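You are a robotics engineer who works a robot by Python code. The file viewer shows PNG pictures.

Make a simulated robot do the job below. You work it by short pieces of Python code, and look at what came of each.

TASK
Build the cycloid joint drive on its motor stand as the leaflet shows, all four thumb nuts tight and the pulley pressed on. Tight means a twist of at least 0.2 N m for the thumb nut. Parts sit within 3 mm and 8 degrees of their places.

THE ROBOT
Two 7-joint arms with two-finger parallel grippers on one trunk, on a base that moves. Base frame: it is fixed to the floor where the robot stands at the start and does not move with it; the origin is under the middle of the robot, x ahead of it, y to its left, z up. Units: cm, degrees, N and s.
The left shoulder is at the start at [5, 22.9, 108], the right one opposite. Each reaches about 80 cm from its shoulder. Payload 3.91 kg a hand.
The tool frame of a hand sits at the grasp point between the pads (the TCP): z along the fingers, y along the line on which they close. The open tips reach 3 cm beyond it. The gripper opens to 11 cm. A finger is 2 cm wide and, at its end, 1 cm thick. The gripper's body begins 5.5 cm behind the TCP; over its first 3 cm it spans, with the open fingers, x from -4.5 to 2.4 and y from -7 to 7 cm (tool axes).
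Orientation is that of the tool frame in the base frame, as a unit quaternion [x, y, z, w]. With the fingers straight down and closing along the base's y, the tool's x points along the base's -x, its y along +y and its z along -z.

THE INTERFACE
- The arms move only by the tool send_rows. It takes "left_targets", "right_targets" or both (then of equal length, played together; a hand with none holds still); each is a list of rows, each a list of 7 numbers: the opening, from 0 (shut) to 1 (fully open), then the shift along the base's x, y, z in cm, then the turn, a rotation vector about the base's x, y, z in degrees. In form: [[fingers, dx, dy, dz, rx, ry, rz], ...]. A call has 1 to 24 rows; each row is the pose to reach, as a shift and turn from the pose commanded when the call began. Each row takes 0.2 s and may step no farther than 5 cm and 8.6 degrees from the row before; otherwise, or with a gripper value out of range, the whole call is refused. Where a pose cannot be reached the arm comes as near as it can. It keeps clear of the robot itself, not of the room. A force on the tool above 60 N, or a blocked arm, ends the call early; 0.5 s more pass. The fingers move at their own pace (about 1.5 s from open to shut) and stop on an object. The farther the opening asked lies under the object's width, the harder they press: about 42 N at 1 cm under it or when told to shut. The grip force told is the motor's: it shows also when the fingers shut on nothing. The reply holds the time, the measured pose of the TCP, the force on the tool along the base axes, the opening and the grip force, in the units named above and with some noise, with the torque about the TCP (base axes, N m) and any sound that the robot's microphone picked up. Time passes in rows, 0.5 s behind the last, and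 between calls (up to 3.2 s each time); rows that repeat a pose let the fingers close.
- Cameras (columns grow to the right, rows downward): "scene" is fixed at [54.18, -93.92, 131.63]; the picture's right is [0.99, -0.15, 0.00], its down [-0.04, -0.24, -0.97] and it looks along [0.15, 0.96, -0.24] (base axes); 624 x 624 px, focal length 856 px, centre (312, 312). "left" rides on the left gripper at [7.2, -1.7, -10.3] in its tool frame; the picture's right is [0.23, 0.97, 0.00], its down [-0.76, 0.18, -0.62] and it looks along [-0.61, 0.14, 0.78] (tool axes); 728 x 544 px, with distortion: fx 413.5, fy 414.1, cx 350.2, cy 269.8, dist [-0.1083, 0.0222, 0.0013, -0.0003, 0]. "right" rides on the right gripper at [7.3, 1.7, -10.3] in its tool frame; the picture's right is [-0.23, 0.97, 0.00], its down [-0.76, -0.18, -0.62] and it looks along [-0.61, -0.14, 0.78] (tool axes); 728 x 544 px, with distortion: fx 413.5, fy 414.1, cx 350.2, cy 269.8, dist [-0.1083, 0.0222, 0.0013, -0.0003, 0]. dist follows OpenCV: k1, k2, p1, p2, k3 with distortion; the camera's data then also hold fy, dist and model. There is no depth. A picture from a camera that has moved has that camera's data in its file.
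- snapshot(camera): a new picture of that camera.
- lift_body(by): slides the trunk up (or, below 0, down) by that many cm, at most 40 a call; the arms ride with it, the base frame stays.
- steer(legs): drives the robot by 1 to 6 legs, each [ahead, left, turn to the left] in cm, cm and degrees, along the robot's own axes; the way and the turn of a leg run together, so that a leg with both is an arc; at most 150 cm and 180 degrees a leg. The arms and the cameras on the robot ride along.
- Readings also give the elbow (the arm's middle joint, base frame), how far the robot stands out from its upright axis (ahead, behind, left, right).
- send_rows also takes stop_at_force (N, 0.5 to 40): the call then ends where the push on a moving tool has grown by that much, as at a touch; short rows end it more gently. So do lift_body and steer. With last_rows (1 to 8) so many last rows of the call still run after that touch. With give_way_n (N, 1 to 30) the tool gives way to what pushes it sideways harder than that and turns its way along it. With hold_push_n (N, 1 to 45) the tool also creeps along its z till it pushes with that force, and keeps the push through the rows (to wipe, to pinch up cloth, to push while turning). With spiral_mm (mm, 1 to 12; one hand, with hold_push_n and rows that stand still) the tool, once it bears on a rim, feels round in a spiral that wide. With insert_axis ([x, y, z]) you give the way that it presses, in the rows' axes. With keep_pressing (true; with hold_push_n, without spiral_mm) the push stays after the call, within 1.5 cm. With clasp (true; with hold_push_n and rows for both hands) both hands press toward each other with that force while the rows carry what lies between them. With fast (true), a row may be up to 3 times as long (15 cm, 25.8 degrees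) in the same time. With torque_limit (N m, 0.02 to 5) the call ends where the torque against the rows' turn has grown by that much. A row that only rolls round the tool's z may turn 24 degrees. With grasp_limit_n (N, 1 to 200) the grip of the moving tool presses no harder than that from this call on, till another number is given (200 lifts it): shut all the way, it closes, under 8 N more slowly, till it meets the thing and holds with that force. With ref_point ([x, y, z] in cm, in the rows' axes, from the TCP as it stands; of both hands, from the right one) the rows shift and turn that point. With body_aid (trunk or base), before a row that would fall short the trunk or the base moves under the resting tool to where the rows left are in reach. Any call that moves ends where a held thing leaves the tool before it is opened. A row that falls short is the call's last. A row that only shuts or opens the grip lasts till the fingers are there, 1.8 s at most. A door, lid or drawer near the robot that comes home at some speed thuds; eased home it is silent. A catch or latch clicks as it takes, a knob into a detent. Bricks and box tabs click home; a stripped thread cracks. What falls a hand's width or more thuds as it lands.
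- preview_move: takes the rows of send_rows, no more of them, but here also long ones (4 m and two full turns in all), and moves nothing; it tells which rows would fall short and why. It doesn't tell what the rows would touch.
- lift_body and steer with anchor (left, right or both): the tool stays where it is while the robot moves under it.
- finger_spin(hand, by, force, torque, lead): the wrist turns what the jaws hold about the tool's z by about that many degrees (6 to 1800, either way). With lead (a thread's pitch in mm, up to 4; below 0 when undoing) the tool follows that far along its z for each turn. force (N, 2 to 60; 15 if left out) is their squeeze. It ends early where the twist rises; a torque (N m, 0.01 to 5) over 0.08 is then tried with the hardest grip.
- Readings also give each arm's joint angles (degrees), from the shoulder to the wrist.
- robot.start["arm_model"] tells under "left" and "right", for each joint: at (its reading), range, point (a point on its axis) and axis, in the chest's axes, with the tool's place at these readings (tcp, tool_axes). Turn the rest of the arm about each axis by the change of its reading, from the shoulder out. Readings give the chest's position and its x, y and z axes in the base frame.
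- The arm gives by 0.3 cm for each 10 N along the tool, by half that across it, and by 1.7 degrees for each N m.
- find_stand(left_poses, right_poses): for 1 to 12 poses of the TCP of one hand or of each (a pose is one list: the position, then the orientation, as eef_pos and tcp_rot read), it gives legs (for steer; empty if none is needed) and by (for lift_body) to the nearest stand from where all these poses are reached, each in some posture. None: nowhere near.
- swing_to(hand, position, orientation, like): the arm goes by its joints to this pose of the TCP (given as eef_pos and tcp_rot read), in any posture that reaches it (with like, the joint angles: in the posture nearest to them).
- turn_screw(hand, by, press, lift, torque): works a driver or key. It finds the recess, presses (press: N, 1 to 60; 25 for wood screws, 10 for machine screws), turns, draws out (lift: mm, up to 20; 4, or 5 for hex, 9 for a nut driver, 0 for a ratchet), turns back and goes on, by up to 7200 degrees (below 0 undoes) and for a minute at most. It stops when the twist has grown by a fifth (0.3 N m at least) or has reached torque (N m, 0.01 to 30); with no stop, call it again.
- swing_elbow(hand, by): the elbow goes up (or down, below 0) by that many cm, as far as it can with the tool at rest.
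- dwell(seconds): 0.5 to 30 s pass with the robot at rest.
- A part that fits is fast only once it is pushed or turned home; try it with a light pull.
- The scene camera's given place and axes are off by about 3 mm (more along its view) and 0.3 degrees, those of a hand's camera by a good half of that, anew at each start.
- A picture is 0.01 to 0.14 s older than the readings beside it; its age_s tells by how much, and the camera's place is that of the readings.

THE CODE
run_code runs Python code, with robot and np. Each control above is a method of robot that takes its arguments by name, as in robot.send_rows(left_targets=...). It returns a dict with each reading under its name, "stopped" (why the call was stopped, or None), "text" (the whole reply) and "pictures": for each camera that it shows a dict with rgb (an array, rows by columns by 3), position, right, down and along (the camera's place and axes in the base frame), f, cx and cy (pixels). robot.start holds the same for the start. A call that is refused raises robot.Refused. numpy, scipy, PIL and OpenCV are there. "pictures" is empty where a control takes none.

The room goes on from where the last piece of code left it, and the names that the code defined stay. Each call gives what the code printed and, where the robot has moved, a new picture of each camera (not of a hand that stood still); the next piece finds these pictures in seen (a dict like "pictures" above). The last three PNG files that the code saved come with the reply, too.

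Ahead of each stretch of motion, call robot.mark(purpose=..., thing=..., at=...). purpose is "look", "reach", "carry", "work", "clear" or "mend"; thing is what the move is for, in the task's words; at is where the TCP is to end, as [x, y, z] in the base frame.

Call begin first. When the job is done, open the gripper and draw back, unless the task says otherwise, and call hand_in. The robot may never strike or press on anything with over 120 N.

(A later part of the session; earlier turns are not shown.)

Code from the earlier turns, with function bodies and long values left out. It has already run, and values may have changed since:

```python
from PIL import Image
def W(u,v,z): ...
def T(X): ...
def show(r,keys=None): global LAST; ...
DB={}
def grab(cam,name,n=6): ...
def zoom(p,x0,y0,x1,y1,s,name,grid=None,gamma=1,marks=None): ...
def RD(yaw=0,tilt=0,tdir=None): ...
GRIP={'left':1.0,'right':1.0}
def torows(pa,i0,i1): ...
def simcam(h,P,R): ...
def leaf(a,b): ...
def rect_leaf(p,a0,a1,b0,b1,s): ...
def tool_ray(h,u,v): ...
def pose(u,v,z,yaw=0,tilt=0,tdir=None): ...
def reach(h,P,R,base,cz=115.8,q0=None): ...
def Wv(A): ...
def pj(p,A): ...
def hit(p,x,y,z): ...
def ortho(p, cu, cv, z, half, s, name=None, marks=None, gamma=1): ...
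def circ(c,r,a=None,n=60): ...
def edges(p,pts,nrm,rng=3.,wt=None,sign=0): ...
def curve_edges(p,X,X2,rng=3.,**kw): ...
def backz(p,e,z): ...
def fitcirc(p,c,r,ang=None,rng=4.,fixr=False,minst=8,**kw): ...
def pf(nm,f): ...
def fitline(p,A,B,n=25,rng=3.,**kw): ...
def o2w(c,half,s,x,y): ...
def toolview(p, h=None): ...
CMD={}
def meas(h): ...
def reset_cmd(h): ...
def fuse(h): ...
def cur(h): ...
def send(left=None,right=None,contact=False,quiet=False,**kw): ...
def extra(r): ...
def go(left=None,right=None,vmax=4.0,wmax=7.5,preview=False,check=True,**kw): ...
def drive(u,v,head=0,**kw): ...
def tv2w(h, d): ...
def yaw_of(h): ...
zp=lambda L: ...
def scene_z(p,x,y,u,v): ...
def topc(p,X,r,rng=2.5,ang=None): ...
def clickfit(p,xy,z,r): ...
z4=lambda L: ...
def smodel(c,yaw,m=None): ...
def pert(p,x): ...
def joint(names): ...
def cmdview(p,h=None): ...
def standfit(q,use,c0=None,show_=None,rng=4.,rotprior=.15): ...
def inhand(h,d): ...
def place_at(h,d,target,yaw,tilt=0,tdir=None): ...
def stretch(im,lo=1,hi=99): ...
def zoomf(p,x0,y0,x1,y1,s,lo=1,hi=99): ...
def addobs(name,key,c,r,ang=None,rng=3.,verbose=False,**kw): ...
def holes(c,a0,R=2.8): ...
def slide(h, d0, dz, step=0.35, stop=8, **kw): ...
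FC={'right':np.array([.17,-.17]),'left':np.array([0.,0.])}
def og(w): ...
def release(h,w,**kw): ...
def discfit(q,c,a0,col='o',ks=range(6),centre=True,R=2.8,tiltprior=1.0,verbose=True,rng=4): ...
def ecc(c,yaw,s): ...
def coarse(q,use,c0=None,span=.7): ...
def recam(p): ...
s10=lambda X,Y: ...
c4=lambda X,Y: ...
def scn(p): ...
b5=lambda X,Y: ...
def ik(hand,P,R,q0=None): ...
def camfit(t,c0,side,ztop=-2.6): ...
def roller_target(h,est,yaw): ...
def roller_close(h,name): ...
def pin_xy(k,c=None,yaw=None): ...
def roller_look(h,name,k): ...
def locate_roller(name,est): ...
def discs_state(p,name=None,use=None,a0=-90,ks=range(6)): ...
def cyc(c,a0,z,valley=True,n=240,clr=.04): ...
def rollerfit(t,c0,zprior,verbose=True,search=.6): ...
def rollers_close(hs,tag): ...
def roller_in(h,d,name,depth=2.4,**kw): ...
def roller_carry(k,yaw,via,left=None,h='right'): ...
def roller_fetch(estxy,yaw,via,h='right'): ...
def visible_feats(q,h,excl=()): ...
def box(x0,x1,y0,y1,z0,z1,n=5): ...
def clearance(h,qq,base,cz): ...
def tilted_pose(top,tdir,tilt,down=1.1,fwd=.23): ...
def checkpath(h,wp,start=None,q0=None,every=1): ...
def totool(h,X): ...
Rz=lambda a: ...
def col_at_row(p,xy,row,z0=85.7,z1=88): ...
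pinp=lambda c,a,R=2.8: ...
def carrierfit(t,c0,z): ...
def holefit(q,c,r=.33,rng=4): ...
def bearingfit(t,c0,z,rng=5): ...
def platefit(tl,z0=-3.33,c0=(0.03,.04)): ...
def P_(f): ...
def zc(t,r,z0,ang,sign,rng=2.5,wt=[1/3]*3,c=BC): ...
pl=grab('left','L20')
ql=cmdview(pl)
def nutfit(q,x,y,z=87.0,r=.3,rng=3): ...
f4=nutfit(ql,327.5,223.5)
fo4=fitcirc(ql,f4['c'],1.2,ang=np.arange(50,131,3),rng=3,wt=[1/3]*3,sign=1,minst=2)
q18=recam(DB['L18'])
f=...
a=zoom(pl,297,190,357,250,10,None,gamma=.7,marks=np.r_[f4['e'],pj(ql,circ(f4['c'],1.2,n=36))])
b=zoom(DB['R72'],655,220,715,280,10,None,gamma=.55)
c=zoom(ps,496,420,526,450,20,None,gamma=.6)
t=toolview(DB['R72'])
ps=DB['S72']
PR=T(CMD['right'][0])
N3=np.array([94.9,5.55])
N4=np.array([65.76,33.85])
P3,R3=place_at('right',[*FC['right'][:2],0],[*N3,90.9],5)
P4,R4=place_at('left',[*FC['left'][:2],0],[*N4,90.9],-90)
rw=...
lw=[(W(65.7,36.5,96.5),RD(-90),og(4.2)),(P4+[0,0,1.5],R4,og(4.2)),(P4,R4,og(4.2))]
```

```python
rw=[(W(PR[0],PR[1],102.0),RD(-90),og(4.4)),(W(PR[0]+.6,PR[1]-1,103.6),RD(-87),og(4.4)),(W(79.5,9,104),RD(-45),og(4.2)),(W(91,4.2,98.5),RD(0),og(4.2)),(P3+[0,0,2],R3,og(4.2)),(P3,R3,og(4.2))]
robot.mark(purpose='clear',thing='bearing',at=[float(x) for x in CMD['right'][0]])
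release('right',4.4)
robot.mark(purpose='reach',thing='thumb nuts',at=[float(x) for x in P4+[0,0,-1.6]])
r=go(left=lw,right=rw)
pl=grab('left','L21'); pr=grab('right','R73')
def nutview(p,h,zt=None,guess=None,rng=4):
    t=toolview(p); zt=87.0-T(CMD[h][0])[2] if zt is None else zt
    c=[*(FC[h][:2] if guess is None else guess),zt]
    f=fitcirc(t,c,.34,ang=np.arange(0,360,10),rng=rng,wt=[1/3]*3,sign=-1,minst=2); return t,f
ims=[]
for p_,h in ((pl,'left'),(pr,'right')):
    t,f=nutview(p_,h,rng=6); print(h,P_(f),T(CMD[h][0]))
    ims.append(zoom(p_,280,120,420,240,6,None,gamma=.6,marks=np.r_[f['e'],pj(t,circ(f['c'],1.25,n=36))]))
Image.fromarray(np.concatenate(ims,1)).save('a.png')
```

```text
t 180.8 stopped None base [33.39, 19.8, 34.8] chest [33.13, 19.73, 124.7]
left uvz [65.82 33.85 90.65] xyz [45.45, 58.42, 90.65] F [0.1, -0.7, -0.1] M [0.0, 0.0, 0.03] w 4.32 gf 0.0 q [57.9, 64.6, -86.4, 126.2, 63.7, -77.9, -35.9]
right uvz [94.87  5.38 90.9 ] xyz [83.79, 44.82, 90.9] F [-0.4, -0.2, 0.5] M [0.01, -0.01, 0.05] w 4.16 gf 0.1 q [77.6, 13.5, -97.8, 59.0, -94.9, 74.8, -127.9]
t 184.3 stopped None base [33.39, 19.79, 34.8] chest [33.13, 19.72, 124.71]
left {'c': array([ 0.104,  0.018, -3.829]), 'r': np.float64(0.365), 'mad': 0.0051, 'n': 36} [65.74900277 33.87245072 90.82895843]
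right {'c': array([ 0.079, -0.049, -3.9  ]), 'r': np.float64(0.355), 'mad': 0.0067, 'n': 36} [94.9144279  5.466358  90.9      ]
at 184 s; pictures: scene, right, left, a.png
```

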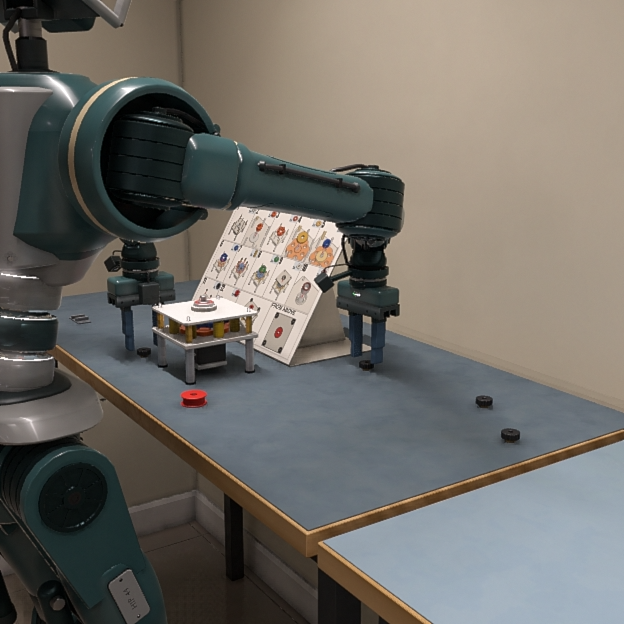

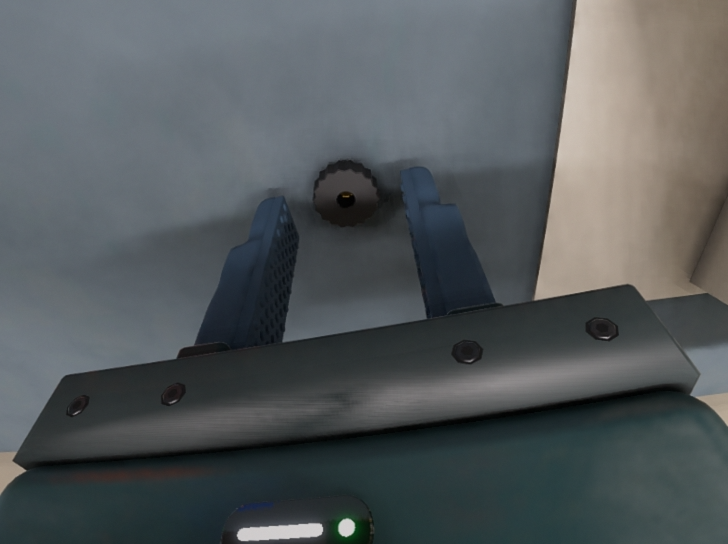

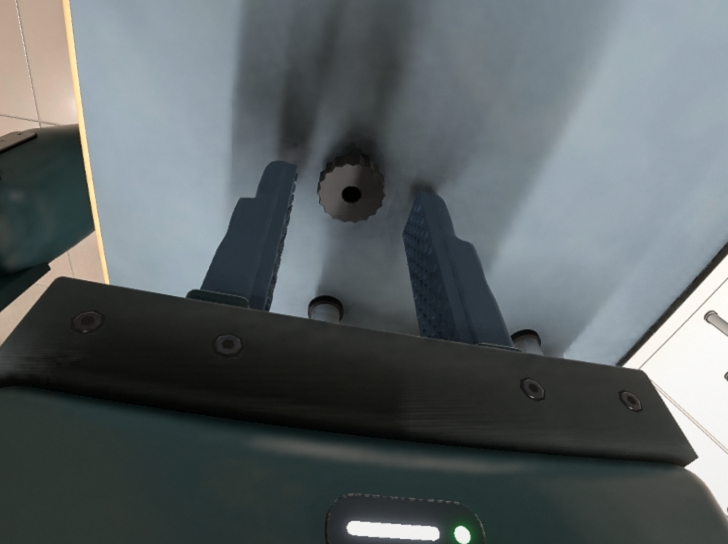

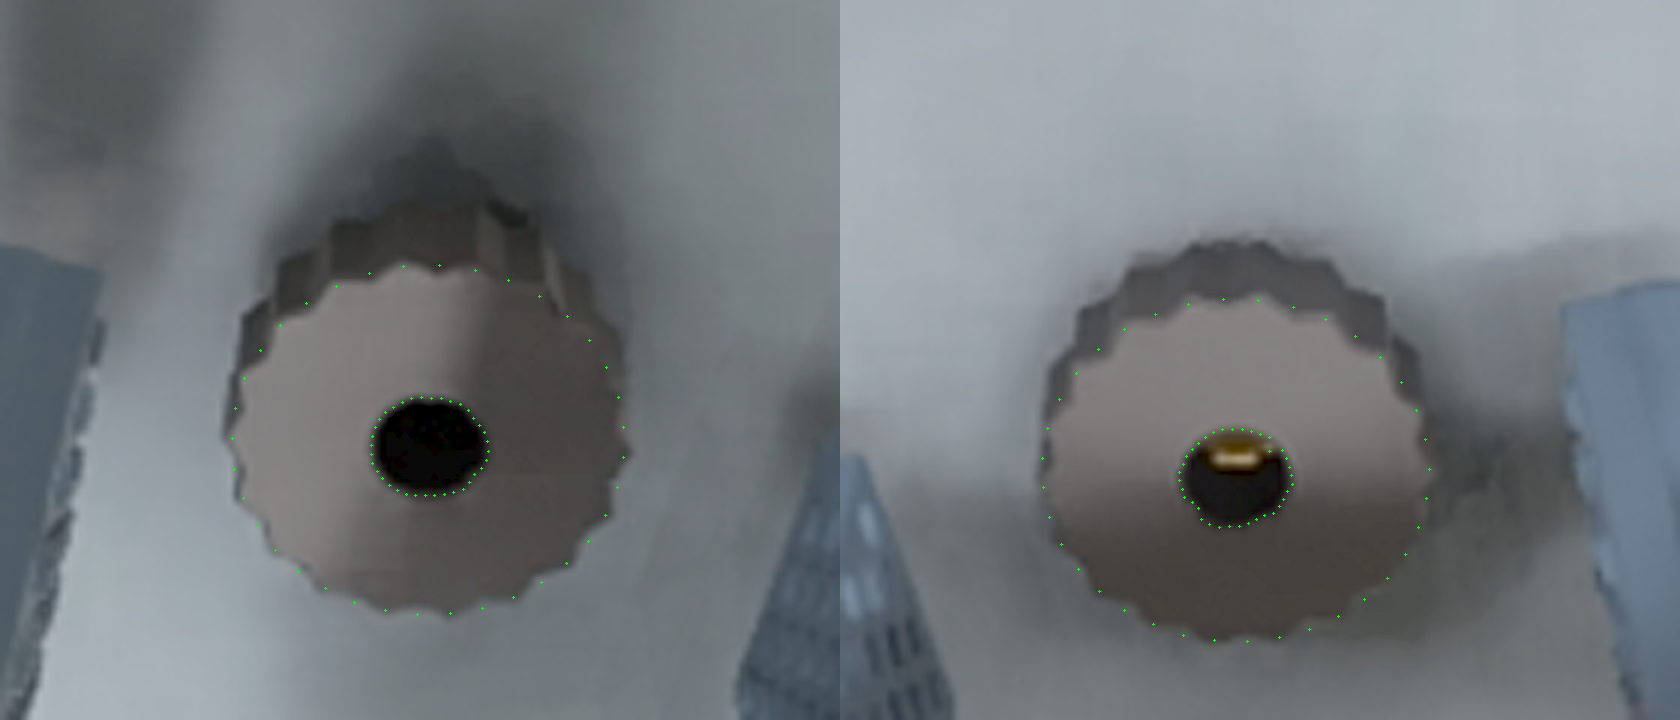

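```python
dl=tv2w('left',[-.04,-.02,-1.35]); dr=tv2w('right',[.07,-.05,-1.5])
rowsL=[[og(4.0),*(dl*.55),0,0,0],[og(3.6),*dl,0,0,0],[og(3.3),*dl,0,0,0],[og(1.2),*dl,0,0,0]]
rowsR=[[og(4.0),*(dr*.55),0,0,0],[og(3.6),*dr,0,0,0],[og(3.3),*dr,0,0,0],[og(1.2),*dr,0,0,0]]
r=send(left=rowsL,right=rowsR,grasp_limit_n=200,contact=True)
pl=grab('left','L22'); pr=grab('right','R74')
ims=[]
for p_,h in ((pl,'left'),(pr,'right')):
    t,f=nutview(p_,h,zt=-2.3,rng=6); print(h,P_(f),T(CMD[h][0]))
    ims.append(zoom(p_,280,140,420,260,6,None,gamma=.6,marks=np.r_[f['e'],pj(t,circ(f['c'],1.25,n=36))]))
Image.fromarray(np.concatenate(ims,1)).save('a.png')
```

```text
left uvz [65.72 33.83 89.41] xyz [45.37, 58.36, 89.41] F [0.1, -0.3, 0.5] M [0.0, 0.0, -0.01] w 2.42 gf 41.7 q [56.4, 64.0, -87.1, 124.8, 62.0, -76.4, -36.1]
right uvz [95.12  5.57 89.47] xyz [83.93, 45.1, 89.47] F [-0.3, 0.8, -0.5] M [0.0, 0.01, 0.03] w 2.32 gf 41.8 q [76.1, 12.5, -98.1, 56.7, -95.4, 73.3, -128.9]
t 186.0 stopped None base [33.39, 19.79, 34.8] chest [33.13, 19.73, 124.71]
left {'c': array([ 0.043,  0.065, -2.3  ]), 'r': np.float64(0.363), 'mad': 0.0038, 'n': 36} [65.72809002 33.910962   89.47892897]
right {'c': array([-0.056,  0.011, -2.3  ]), 'r': np.float64(0.36), 'mad': 0.0107, 'n': 36} [94.98579681  5.42313138 89.39985403]
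at 186 s; pictures: scene, right, left, a.png
```

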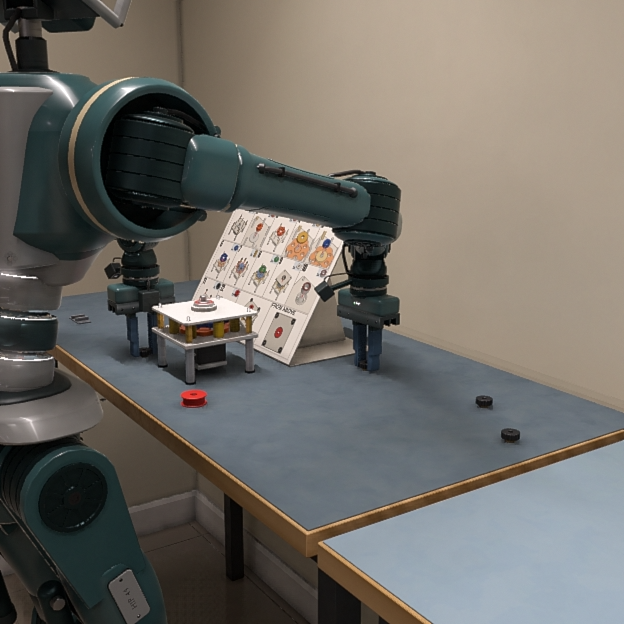

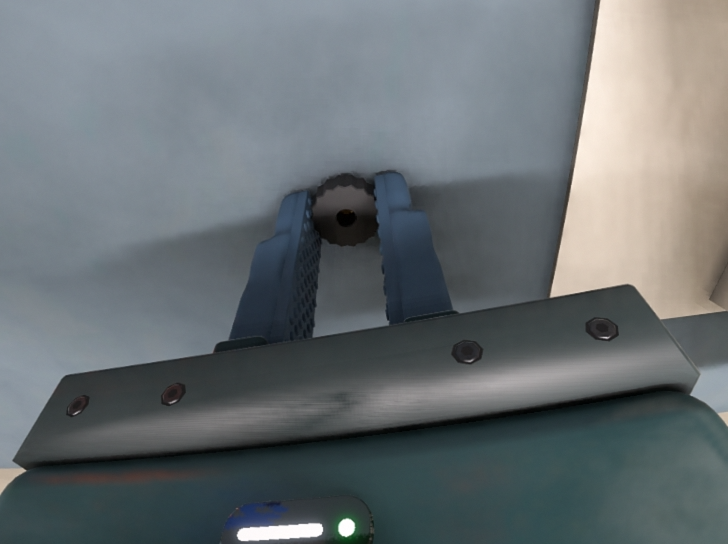

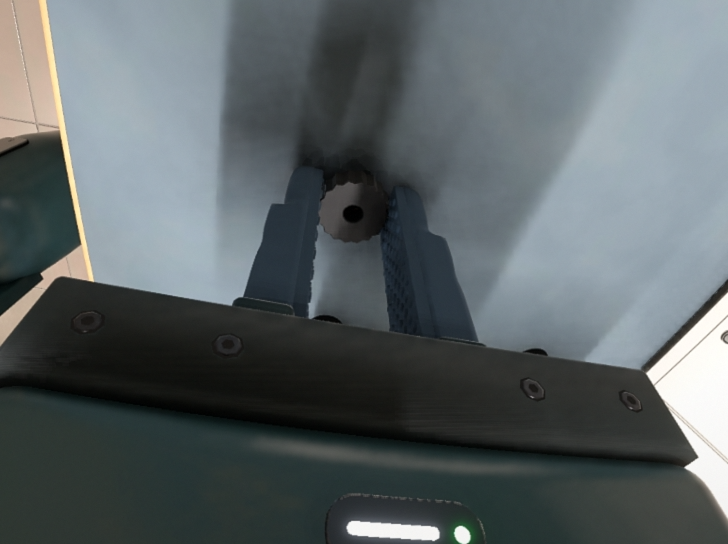

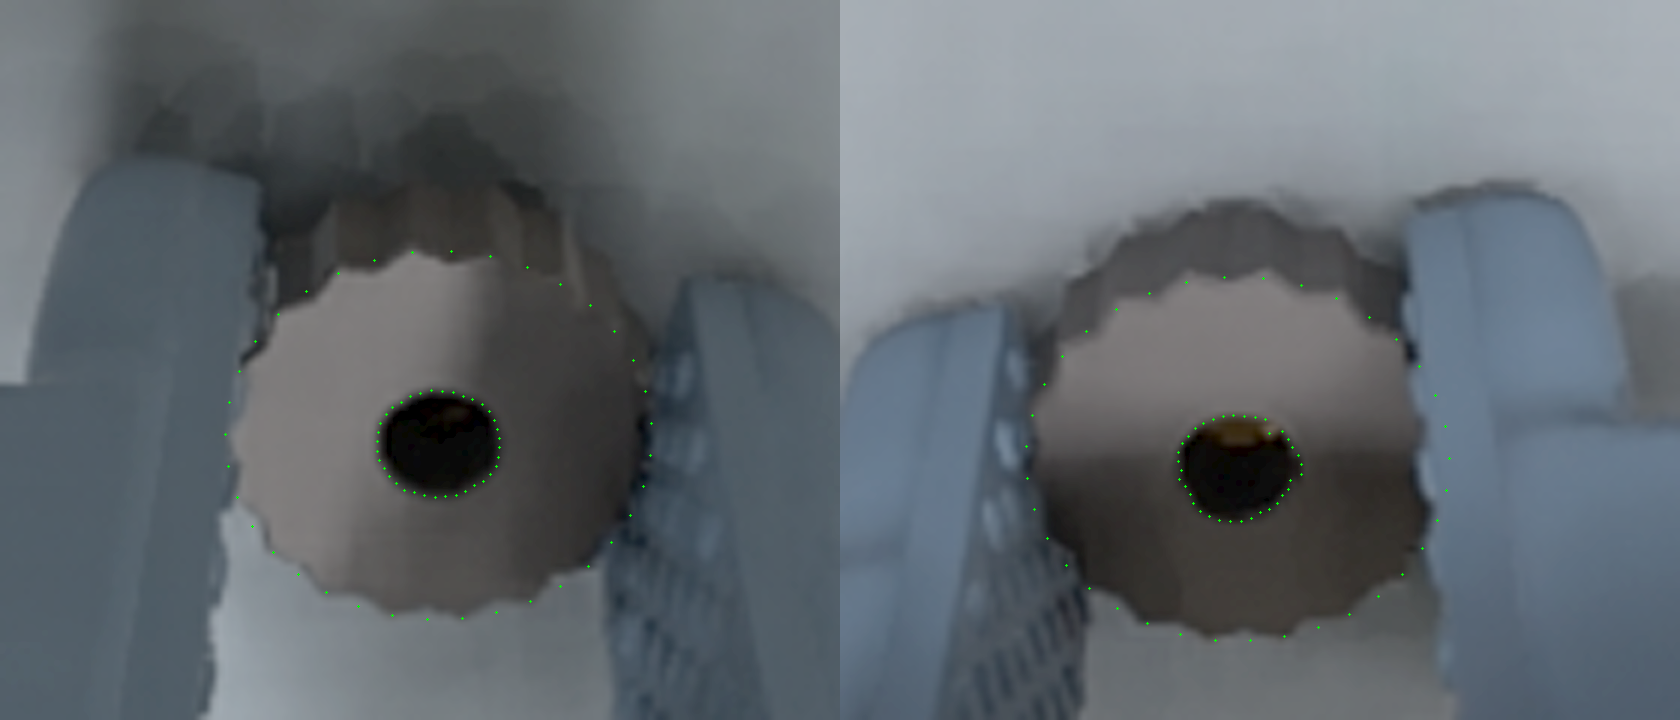

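```python
NC={'left':np.array([.04,.06,-2.3]),'right':np.array([-.056,.011,-2.3])}
gl=GRIP['left']; gr=GRIP['right']
ML=smodel([71.9,21.05,0],.4); s2=ML['s2']
PL=T(CMD['left'][0]); PR=T(CMD['right'][0])
Pn,Rn=place_at('left',NC['left'],[s2[0],s2[1],97.17+1.4+.6],-90)
lw=[(W(PL[0],PL[1],91.5),RD(-90),gl),(W(65.9,33.3,98.5),RD(-90),gl),(W(66.15,30.5,102.2),RD(-90),gl),(Pn+W(0,.3,.5),Rn,gl),(Pn,Rn,gl)]
rw=[(W(PR[0],PR[1],90.8),RD(5),gr),(W(92,4.2,96),RD(3),gr),(W(80,3,102.5),RD(0),gr)]
robot.mark(purpose='carry',thing='thumb nut',at=[float(x) for x in Pn+[0,0,-.7]])
r=go(left=lw,right=rw,vmax=2.8)
pl=grab('left','L23'); pr=grab('right','R75'); q=cmdview(pl)
t,f=nutview(pl,'left',zt=-2.3,rng=4); print(P_(f),T(CMD['left'][0]),inhand('left',NC['left']))
def plate_outline(c,yaw,z=96.38,n=20):
    cs,sn=np.cos(np.radians(yaw)),np.sin(np.radians(yaw)); s=np.linspace(-6.4,6.4,n); o=np.full(n,6.8)
    a=np.concatenate([np.c_[s,o],np.c_[s,-o],np.c_[o,s],np.c_[-o,s]])
    return np.c_[c[0]+a[:,0]*cs-a[:,1]*sn,c[1]+a[:,0]*sn+a[:,1]*cs,np.full(len(a),z)]
zoom(pl,150,60,728,380,2.2,'a.png',marks=np.r_[pj(q,plate_outline([71.9,21.05],.4)),pj(q,[ML['s%d'%i] for i in range(4)]),pj(q,circ([71.9,21.05,97.6],1.55,n=24))])
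```

```text
left uvz [ 66.33  26.66 101.43] xyz [48.94, 52.11, 101.43] F [0.2, 0.0, 0.0] M [-0.02, 0.0, 0.01] w 2.42 gf 41.0 q [71.0, 53.3, -79.8, 134.5, 78.4, -94.1, -20.2]
right uvz [ 80.     2.95 102.72] xyz [71.32, 36.36, 102.72] F [-0.2, -0.5, 0.0] M [0.02, 0.01, -0.01] w 2.32 gf 42.2 q [89.3, 30.9, -95.3, 108.8, -92.6, 84.7, -91.9]
t 188.3 stopped None base [33.39, 19.79, 34.8] chest [33.01, 19.82, 124.97]
{'c': array([ 0.039,  0.062, -2.3  ]), 'r': np.float64(0.369), 'mad': 0.0043, 'n': 36} [ 66.25301663  26.64774088 101.45600805] [66.3111954  26.6046894  99.15601635]
at 188 s; pictures: scene, right, left, a.png
```

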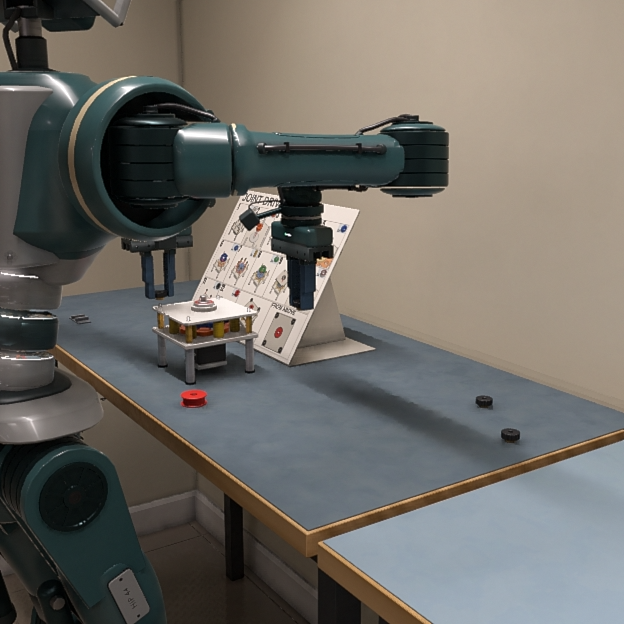

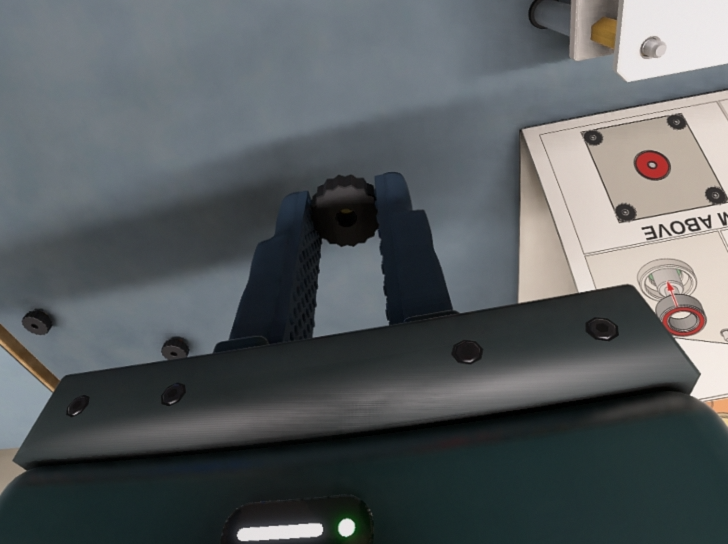

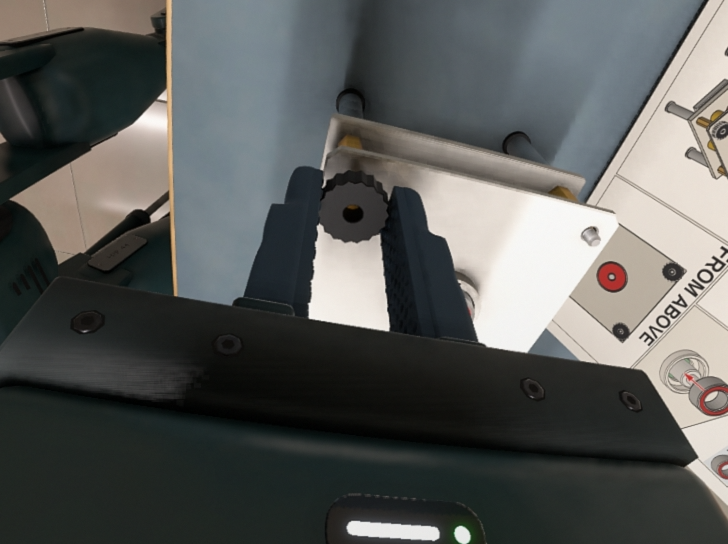

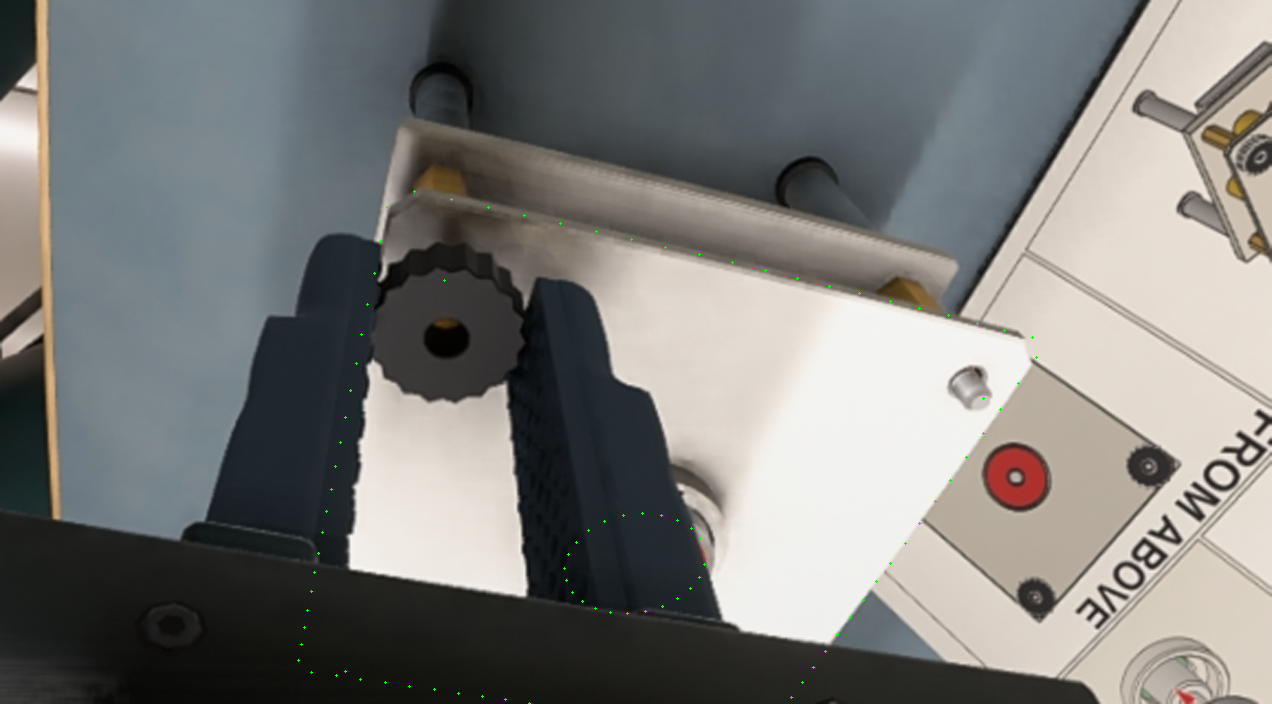

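```python
f=topc(q,hit(q,595.5,242.5,97.14),.197,rng=1.5); print(P_(f),f['c']-ML['s1'])
a=zoom(pl,310,100,400,190,9,None,gamma=.9,marks=np.r_[pj(q,plate_outline([71.9,21.05],.4,n=60)),pj(q,plate_outline([71.9,21.05],.4,92.7,n=60))])
b=zoom(pl,540,170,630,260,9,None,gamma=1.3,marks=np.r_[f['e'],pj(q,plate_outline([71.9,21.05],.4,n=60)),pj(q,plate_outline([71.9,21.05],.4,92.7,n=60))])
Image.fromarray(np.concatenate([a,b],1)).save('a.png')
```

```text
{'c': array([77.442, 26.568, 97.14 ]), 'r': np.float64(0.18), 'mad': 0.0033, 'n': 19} [-0.00883853 -0.11088902  0.        ]
at 188 s; pictures: a.png
```

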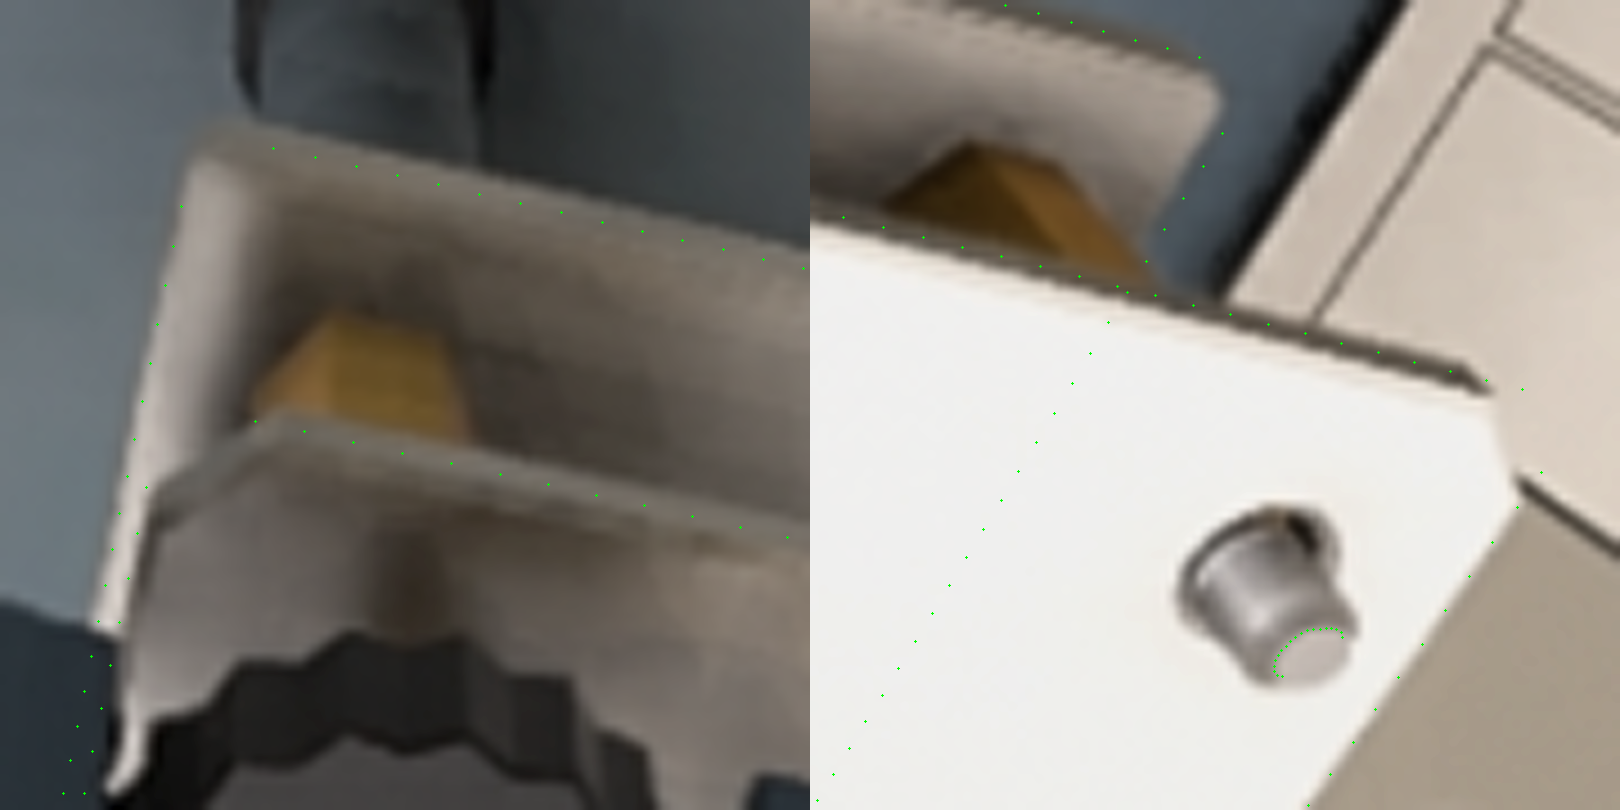

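```python
z0=T(CMD['left'][0])[2]
r=slide('left',[.07,-.09,0],1.3,step=.2,stop=4)
print('drop',z0-T(r['left_eef_pos'])[2])
pl=grab('left','L24'); q=cmdview(pl)
t,f=nutview(pl,'left',zt=-2.3,rng=4); print(P_(f),T(CMD['left'][0]),inhand('left',NC['left']))
def cornerfit(q,c,yaw,stud=None,edges_=(),z=96.38):
    # fit the cover's place and depth from edge pieces [(A,B,sign)] in plate axes and stud tops
    cs,sn=np.cos(np.radians(yaw)),np.sin(np.radians(yaw)); Rm=np.array([[cs,-sn],[sn,cs]]); obs=[]
    for A,B,sg in edges_:
        A3=np.r_[c+Rm@A,z]; B3=np.r_[c+Rm@B,z]; f=fitline(q,A3,B3,n=15,rng=4,wt=[1/3]*3,sign=sg); obs.append((np.array(A),np.array(B),f['e']))
    return obs
f1=topc(q,hit(q,*pj(q,[77.44,26.57,97.14])[0],97.14),.197,rng=2.5); print('s1',P_(f1))
a=zoom(pl,310,110,400,245,7,None,gamma=.9,marks=np.r_[pj(q,plate_outline([71.92,20.96],.4,n=60))])
b=zoom(pl,550,170,640,305,7,None,gamma=1.3,marks=np.r_[f1['e'],pj(q,plate_outline([71.92,20.96],.4,n=60))])
ps=grab('scene','S73',4); c=zoom(ps,140,270,180,330,15.75,None)
Image.fromarray(np.concatenate([a,b,c],1)).save('a.png')
```

```text
left uvz [ 66.28  26.63 100.8 ] xyz [48.91, 52.06, 100.8] F [-1.1, 0.6, 0.7] M [-0.05, 0.04, 0.0] w 2.42 gf 42.1 q [70.1, 53.1, -80.5, 134.1, 77.1, -93.5, -20.3]
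t 190.1 stopped stopped in row 7 (left hand): the force on the tool changed by as much as was asked; the commanded pose now lies on the row's line, as far along as the tool got base [33.39, 19.79, 34.8] chest [33.0, 19.8, 124.97]
drop 0.6560080488353748
{'c': array([ 0.055,  0.063, -2.3  ]), 'r': np.float64(0.369), 'mad': 0.0026, 'n': 36} [ 66.28264718  26.62784975 100.8       ] [66.3374459  26.57912316 98.50003852]
s1 {'c': array([77.584, 26.571, 97.14 ]), 'r': np.float64(0.181), 'mad': 0.0028, 'n': 19}
at 190 s; pictures: scene, left, a.png
```

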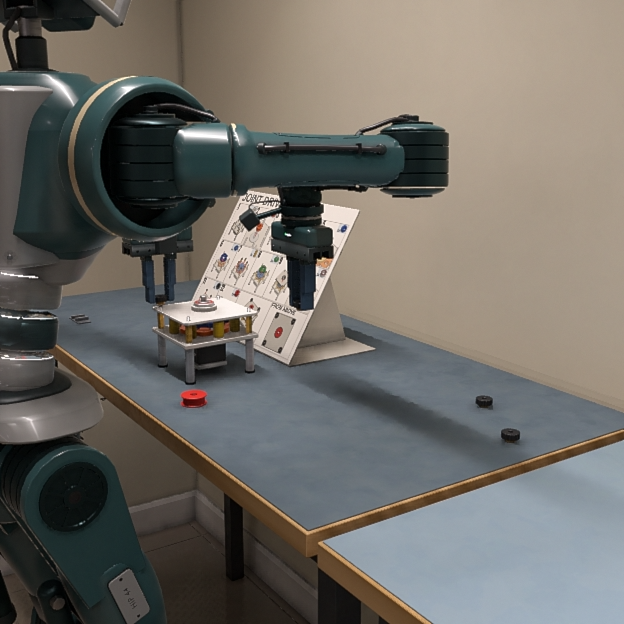

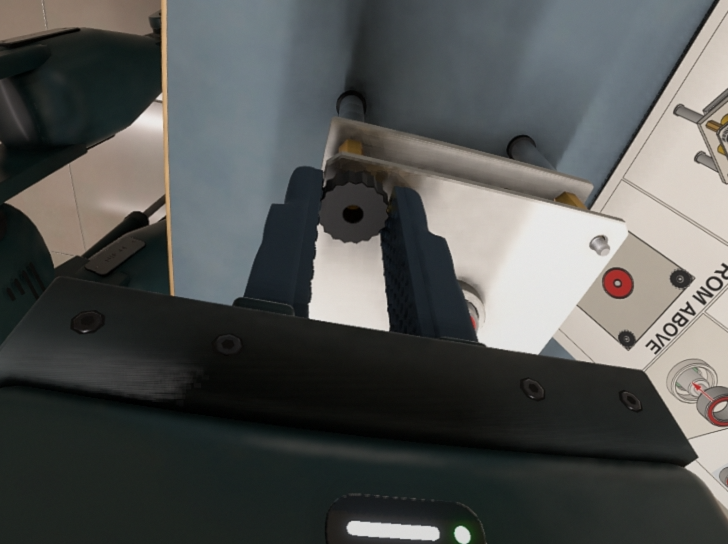

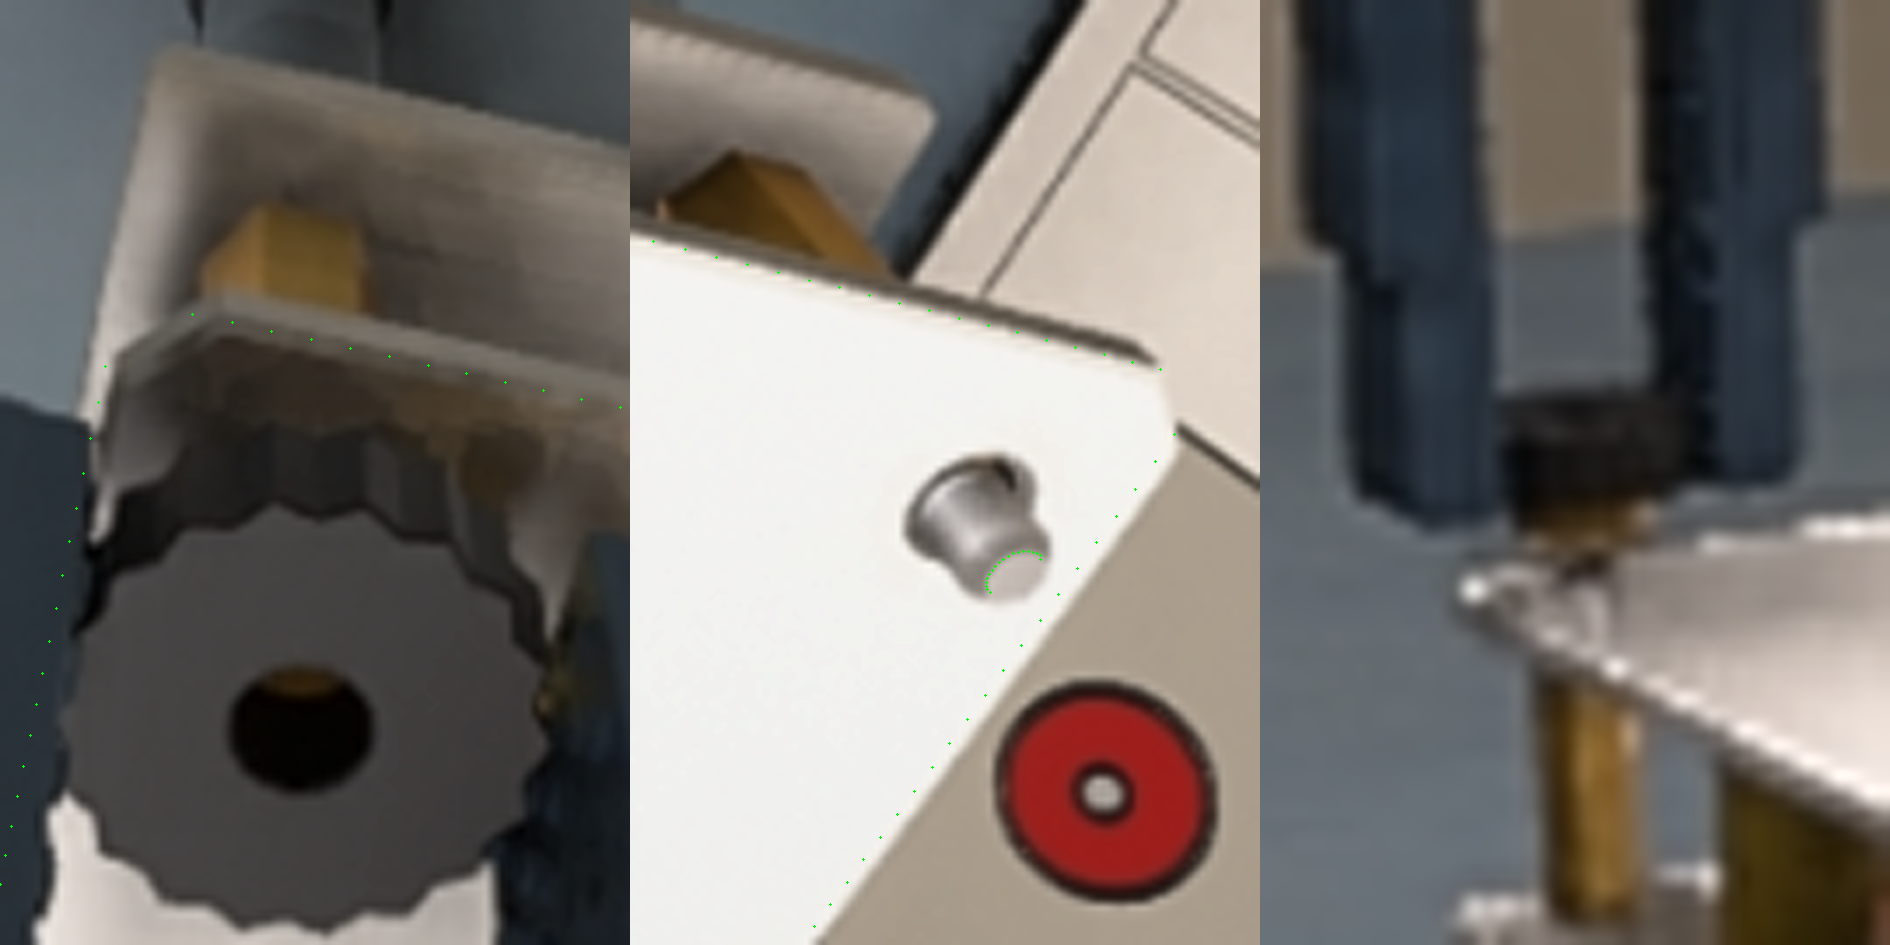

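```python
def roll_rows(h,deg,step=20,d=(0,0,0)):
    n=int(np.ceil(abs(deg)/step)); ax=CMD[h][1][:,2]; d=Wv(np.array(d,float)); g=GRIP[h]
    rows=[[g,*d,0,0,0]]*2
    return rows+[[g,*d,*(ax*deg*(i+1)/n)] for i in range(n)]
robot.mark(purpose='work',thing='thumb nut',at=[float(x) for x in CMD['left'][0]+[0,0,-.7]])
z0=T(CMD['left'][0])[2]
r=send(left=roll_rows('left',140,20,(.07,-.03,0)),hold_push_n=6,torque_limit=.2,contact=True)
print(r['text'])
print('drop',z0-T(r['left_eef_pos'])[2])
pl=grab('left','L25'); q=cmdview(pl)
t,f=nutview(pl,'left',zt=-2.3,rng=4); print(P_(f),T(CMD['left'][0]),inhand('left',NC['left']),yaw_of('left'))
ps=grab('scene','S74',4); c=zoom(ps,140,270,180,330,15.75,None)
a=zoom(pl,290,130,420,265,7,None,gamma=.8)
Image.fromarray(np.concatenate([a,c],1)).save('a.png')
```

```text
left uvz [ 66.17  26.66 100.44] xyz [48.79, 52.04, 100.44] F [-3.7, 0.5, 5.9] M [0.14, 0.13, 0.04] w 2.4 gf 42.0 q [74.8, 53.9, -86.2, 134.1, 77.9, -89.6, -160.0]
t 192.4 stopped None base [33.39, 19.79, 34.8] chest [32.96, 19.77, 124.97]
time: 192.4
left_eef_pos: [48.79, 52.04, 100.44]
left_tcp_rot: [0.977, -0.215, 0.002, 0.004]
left_force: [-3.7, 0.5, 5.9]
left_moment: [0.14, 0.13, 0.04]
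left_width: 2.4
left_finger_force: 42.0
left_joint angles: [74.8, 53.9, -86.2, 134.1, 77.9, -89.6, -160.0]
left_elbow: [26.17, 72.21, 119.96]
right_eef_pos: [71.29, 36.34, 102.72]
right_tcp_rot: [-0.216, 0.976, 0.001, 0.001]
right_force: [-0.4, 0.0, -0.2]
right_moment: [0.0, 0.03, 0.04]
right_width: 2.32
right_finger_force: 42.1
right_joint angles: [89.2, 30.9, -95.3, 108.7, -92.6, 84.7, -92.0]
right_elbow: [81.14, 7.92, 124.07]
left joints allow a turn about the tool's z of: [10.0, -340.0]
trunk travel left (down, up): [-46.9, 3.4]
robot x, y, heading: [33.39, 19.79, 34.8]
stands out: [45.5, 29.5, 52.8, 43.0]
chest position: [32.96, 19.77, 124.97]
chest axes: [[0.8197, 0.5728, 0.0006], [-0.5728, 0.8197, 0.0001], [-0.0005, -0.0004, 1.0]]
drop 0.35999999999999943
{'c': array([ 0.058,  0.057, -2.3  ]), 'r': np.float64(0.367), 'mad': 0.0164, 'n': 36} [ 66.16538118  26.66023317 100.44      ] [66.08991243 26.63175724 98.14028402] 130.27957038668342
at 192 s; pictures: scene, left, a.png
```

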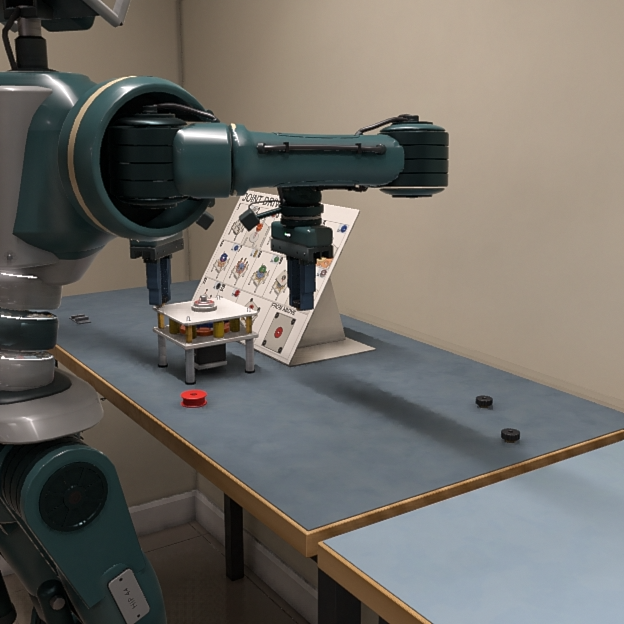

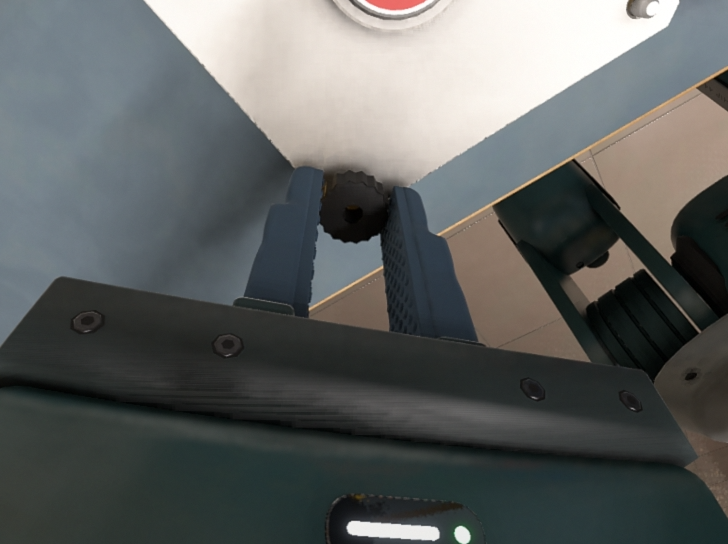

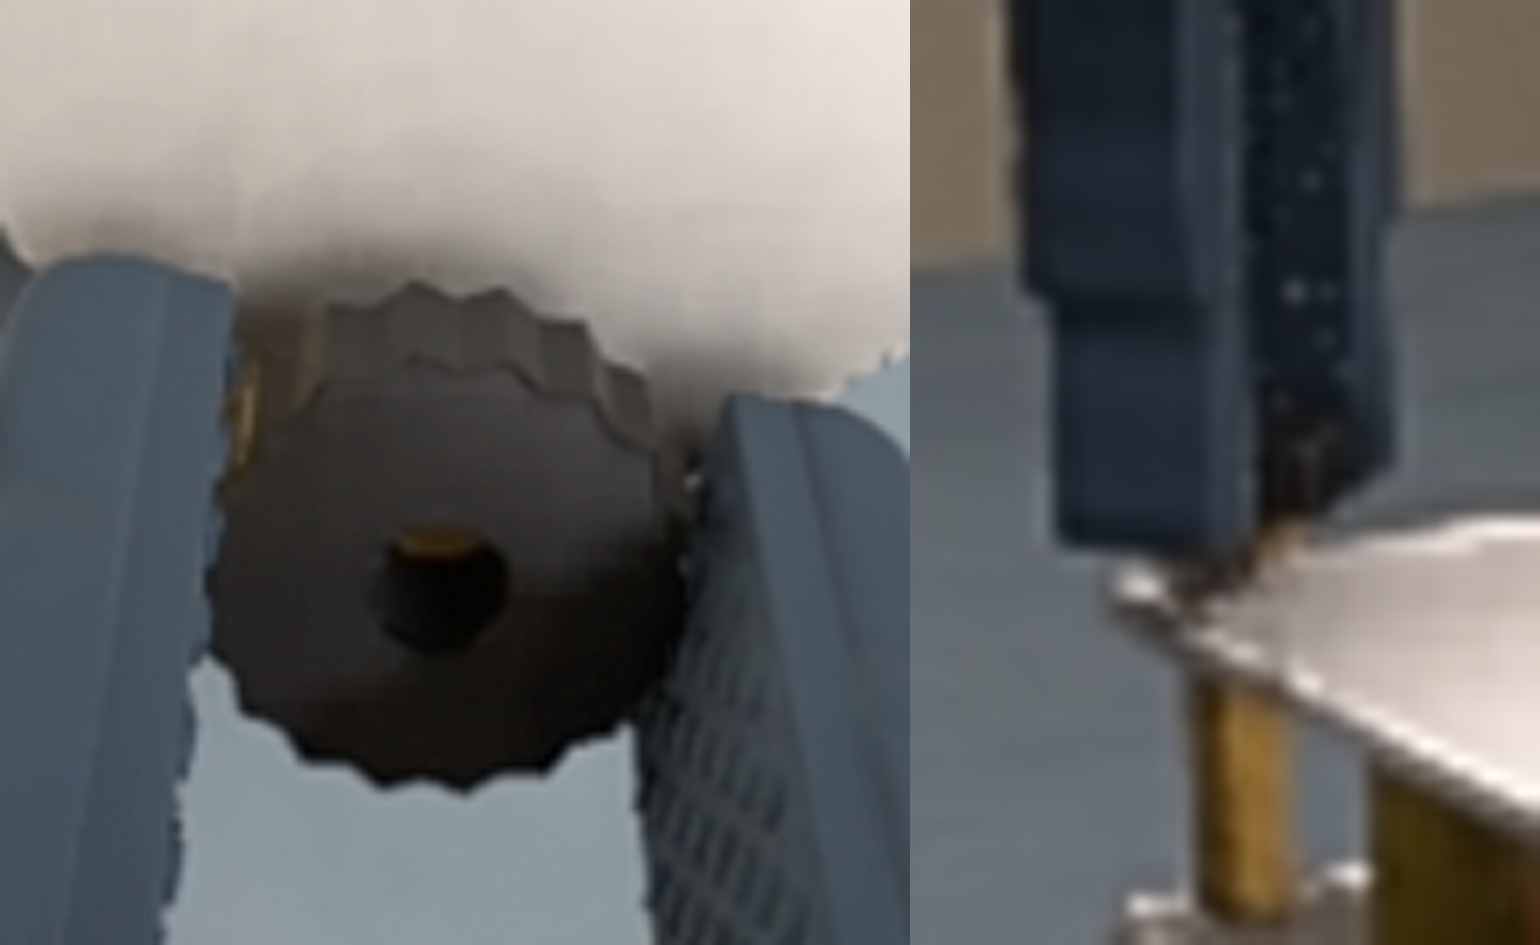

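```python
r=robot.finger_spin(hand='left',by=1800,force=15,torque=0.08,lead=1.0)
show(r,['left']); extra(r); reset_cmd('left'); GRIP['left']=og(r['left_width'])
pl=grab('left','L26'); q=cmdview(pl); print(yaw_of('left'))
ps=grab('scene','S75',4); c=zoom(ps,140,270,180,330,15.75,None)
a=zoom(pl,290,130,420,265,7,None,gamma=.8)
Image.fromarray(np.concatenate([a,c],1)).save('a.png')
```

```text
left uvz [ 66.16  26.69 100.21] xyz [48.77, 52.06, 100.21] F [0.0, 0.2, -0.3] M [0.0, -0.03, -0.05] w 3.91 gf 0.1 q [60.2, 52.8, -70.8, 133.7, 74.7, -97.2, -153.7]
t 260.4 stopped None base [33.39, 19.79, 34.8] chest [33.01, 19.81, 124.97]
   > fingers rolled: 1070.0
   > strokes: 7
139.34853476391805
at 260 s; pictures: scene, left, a.png
```

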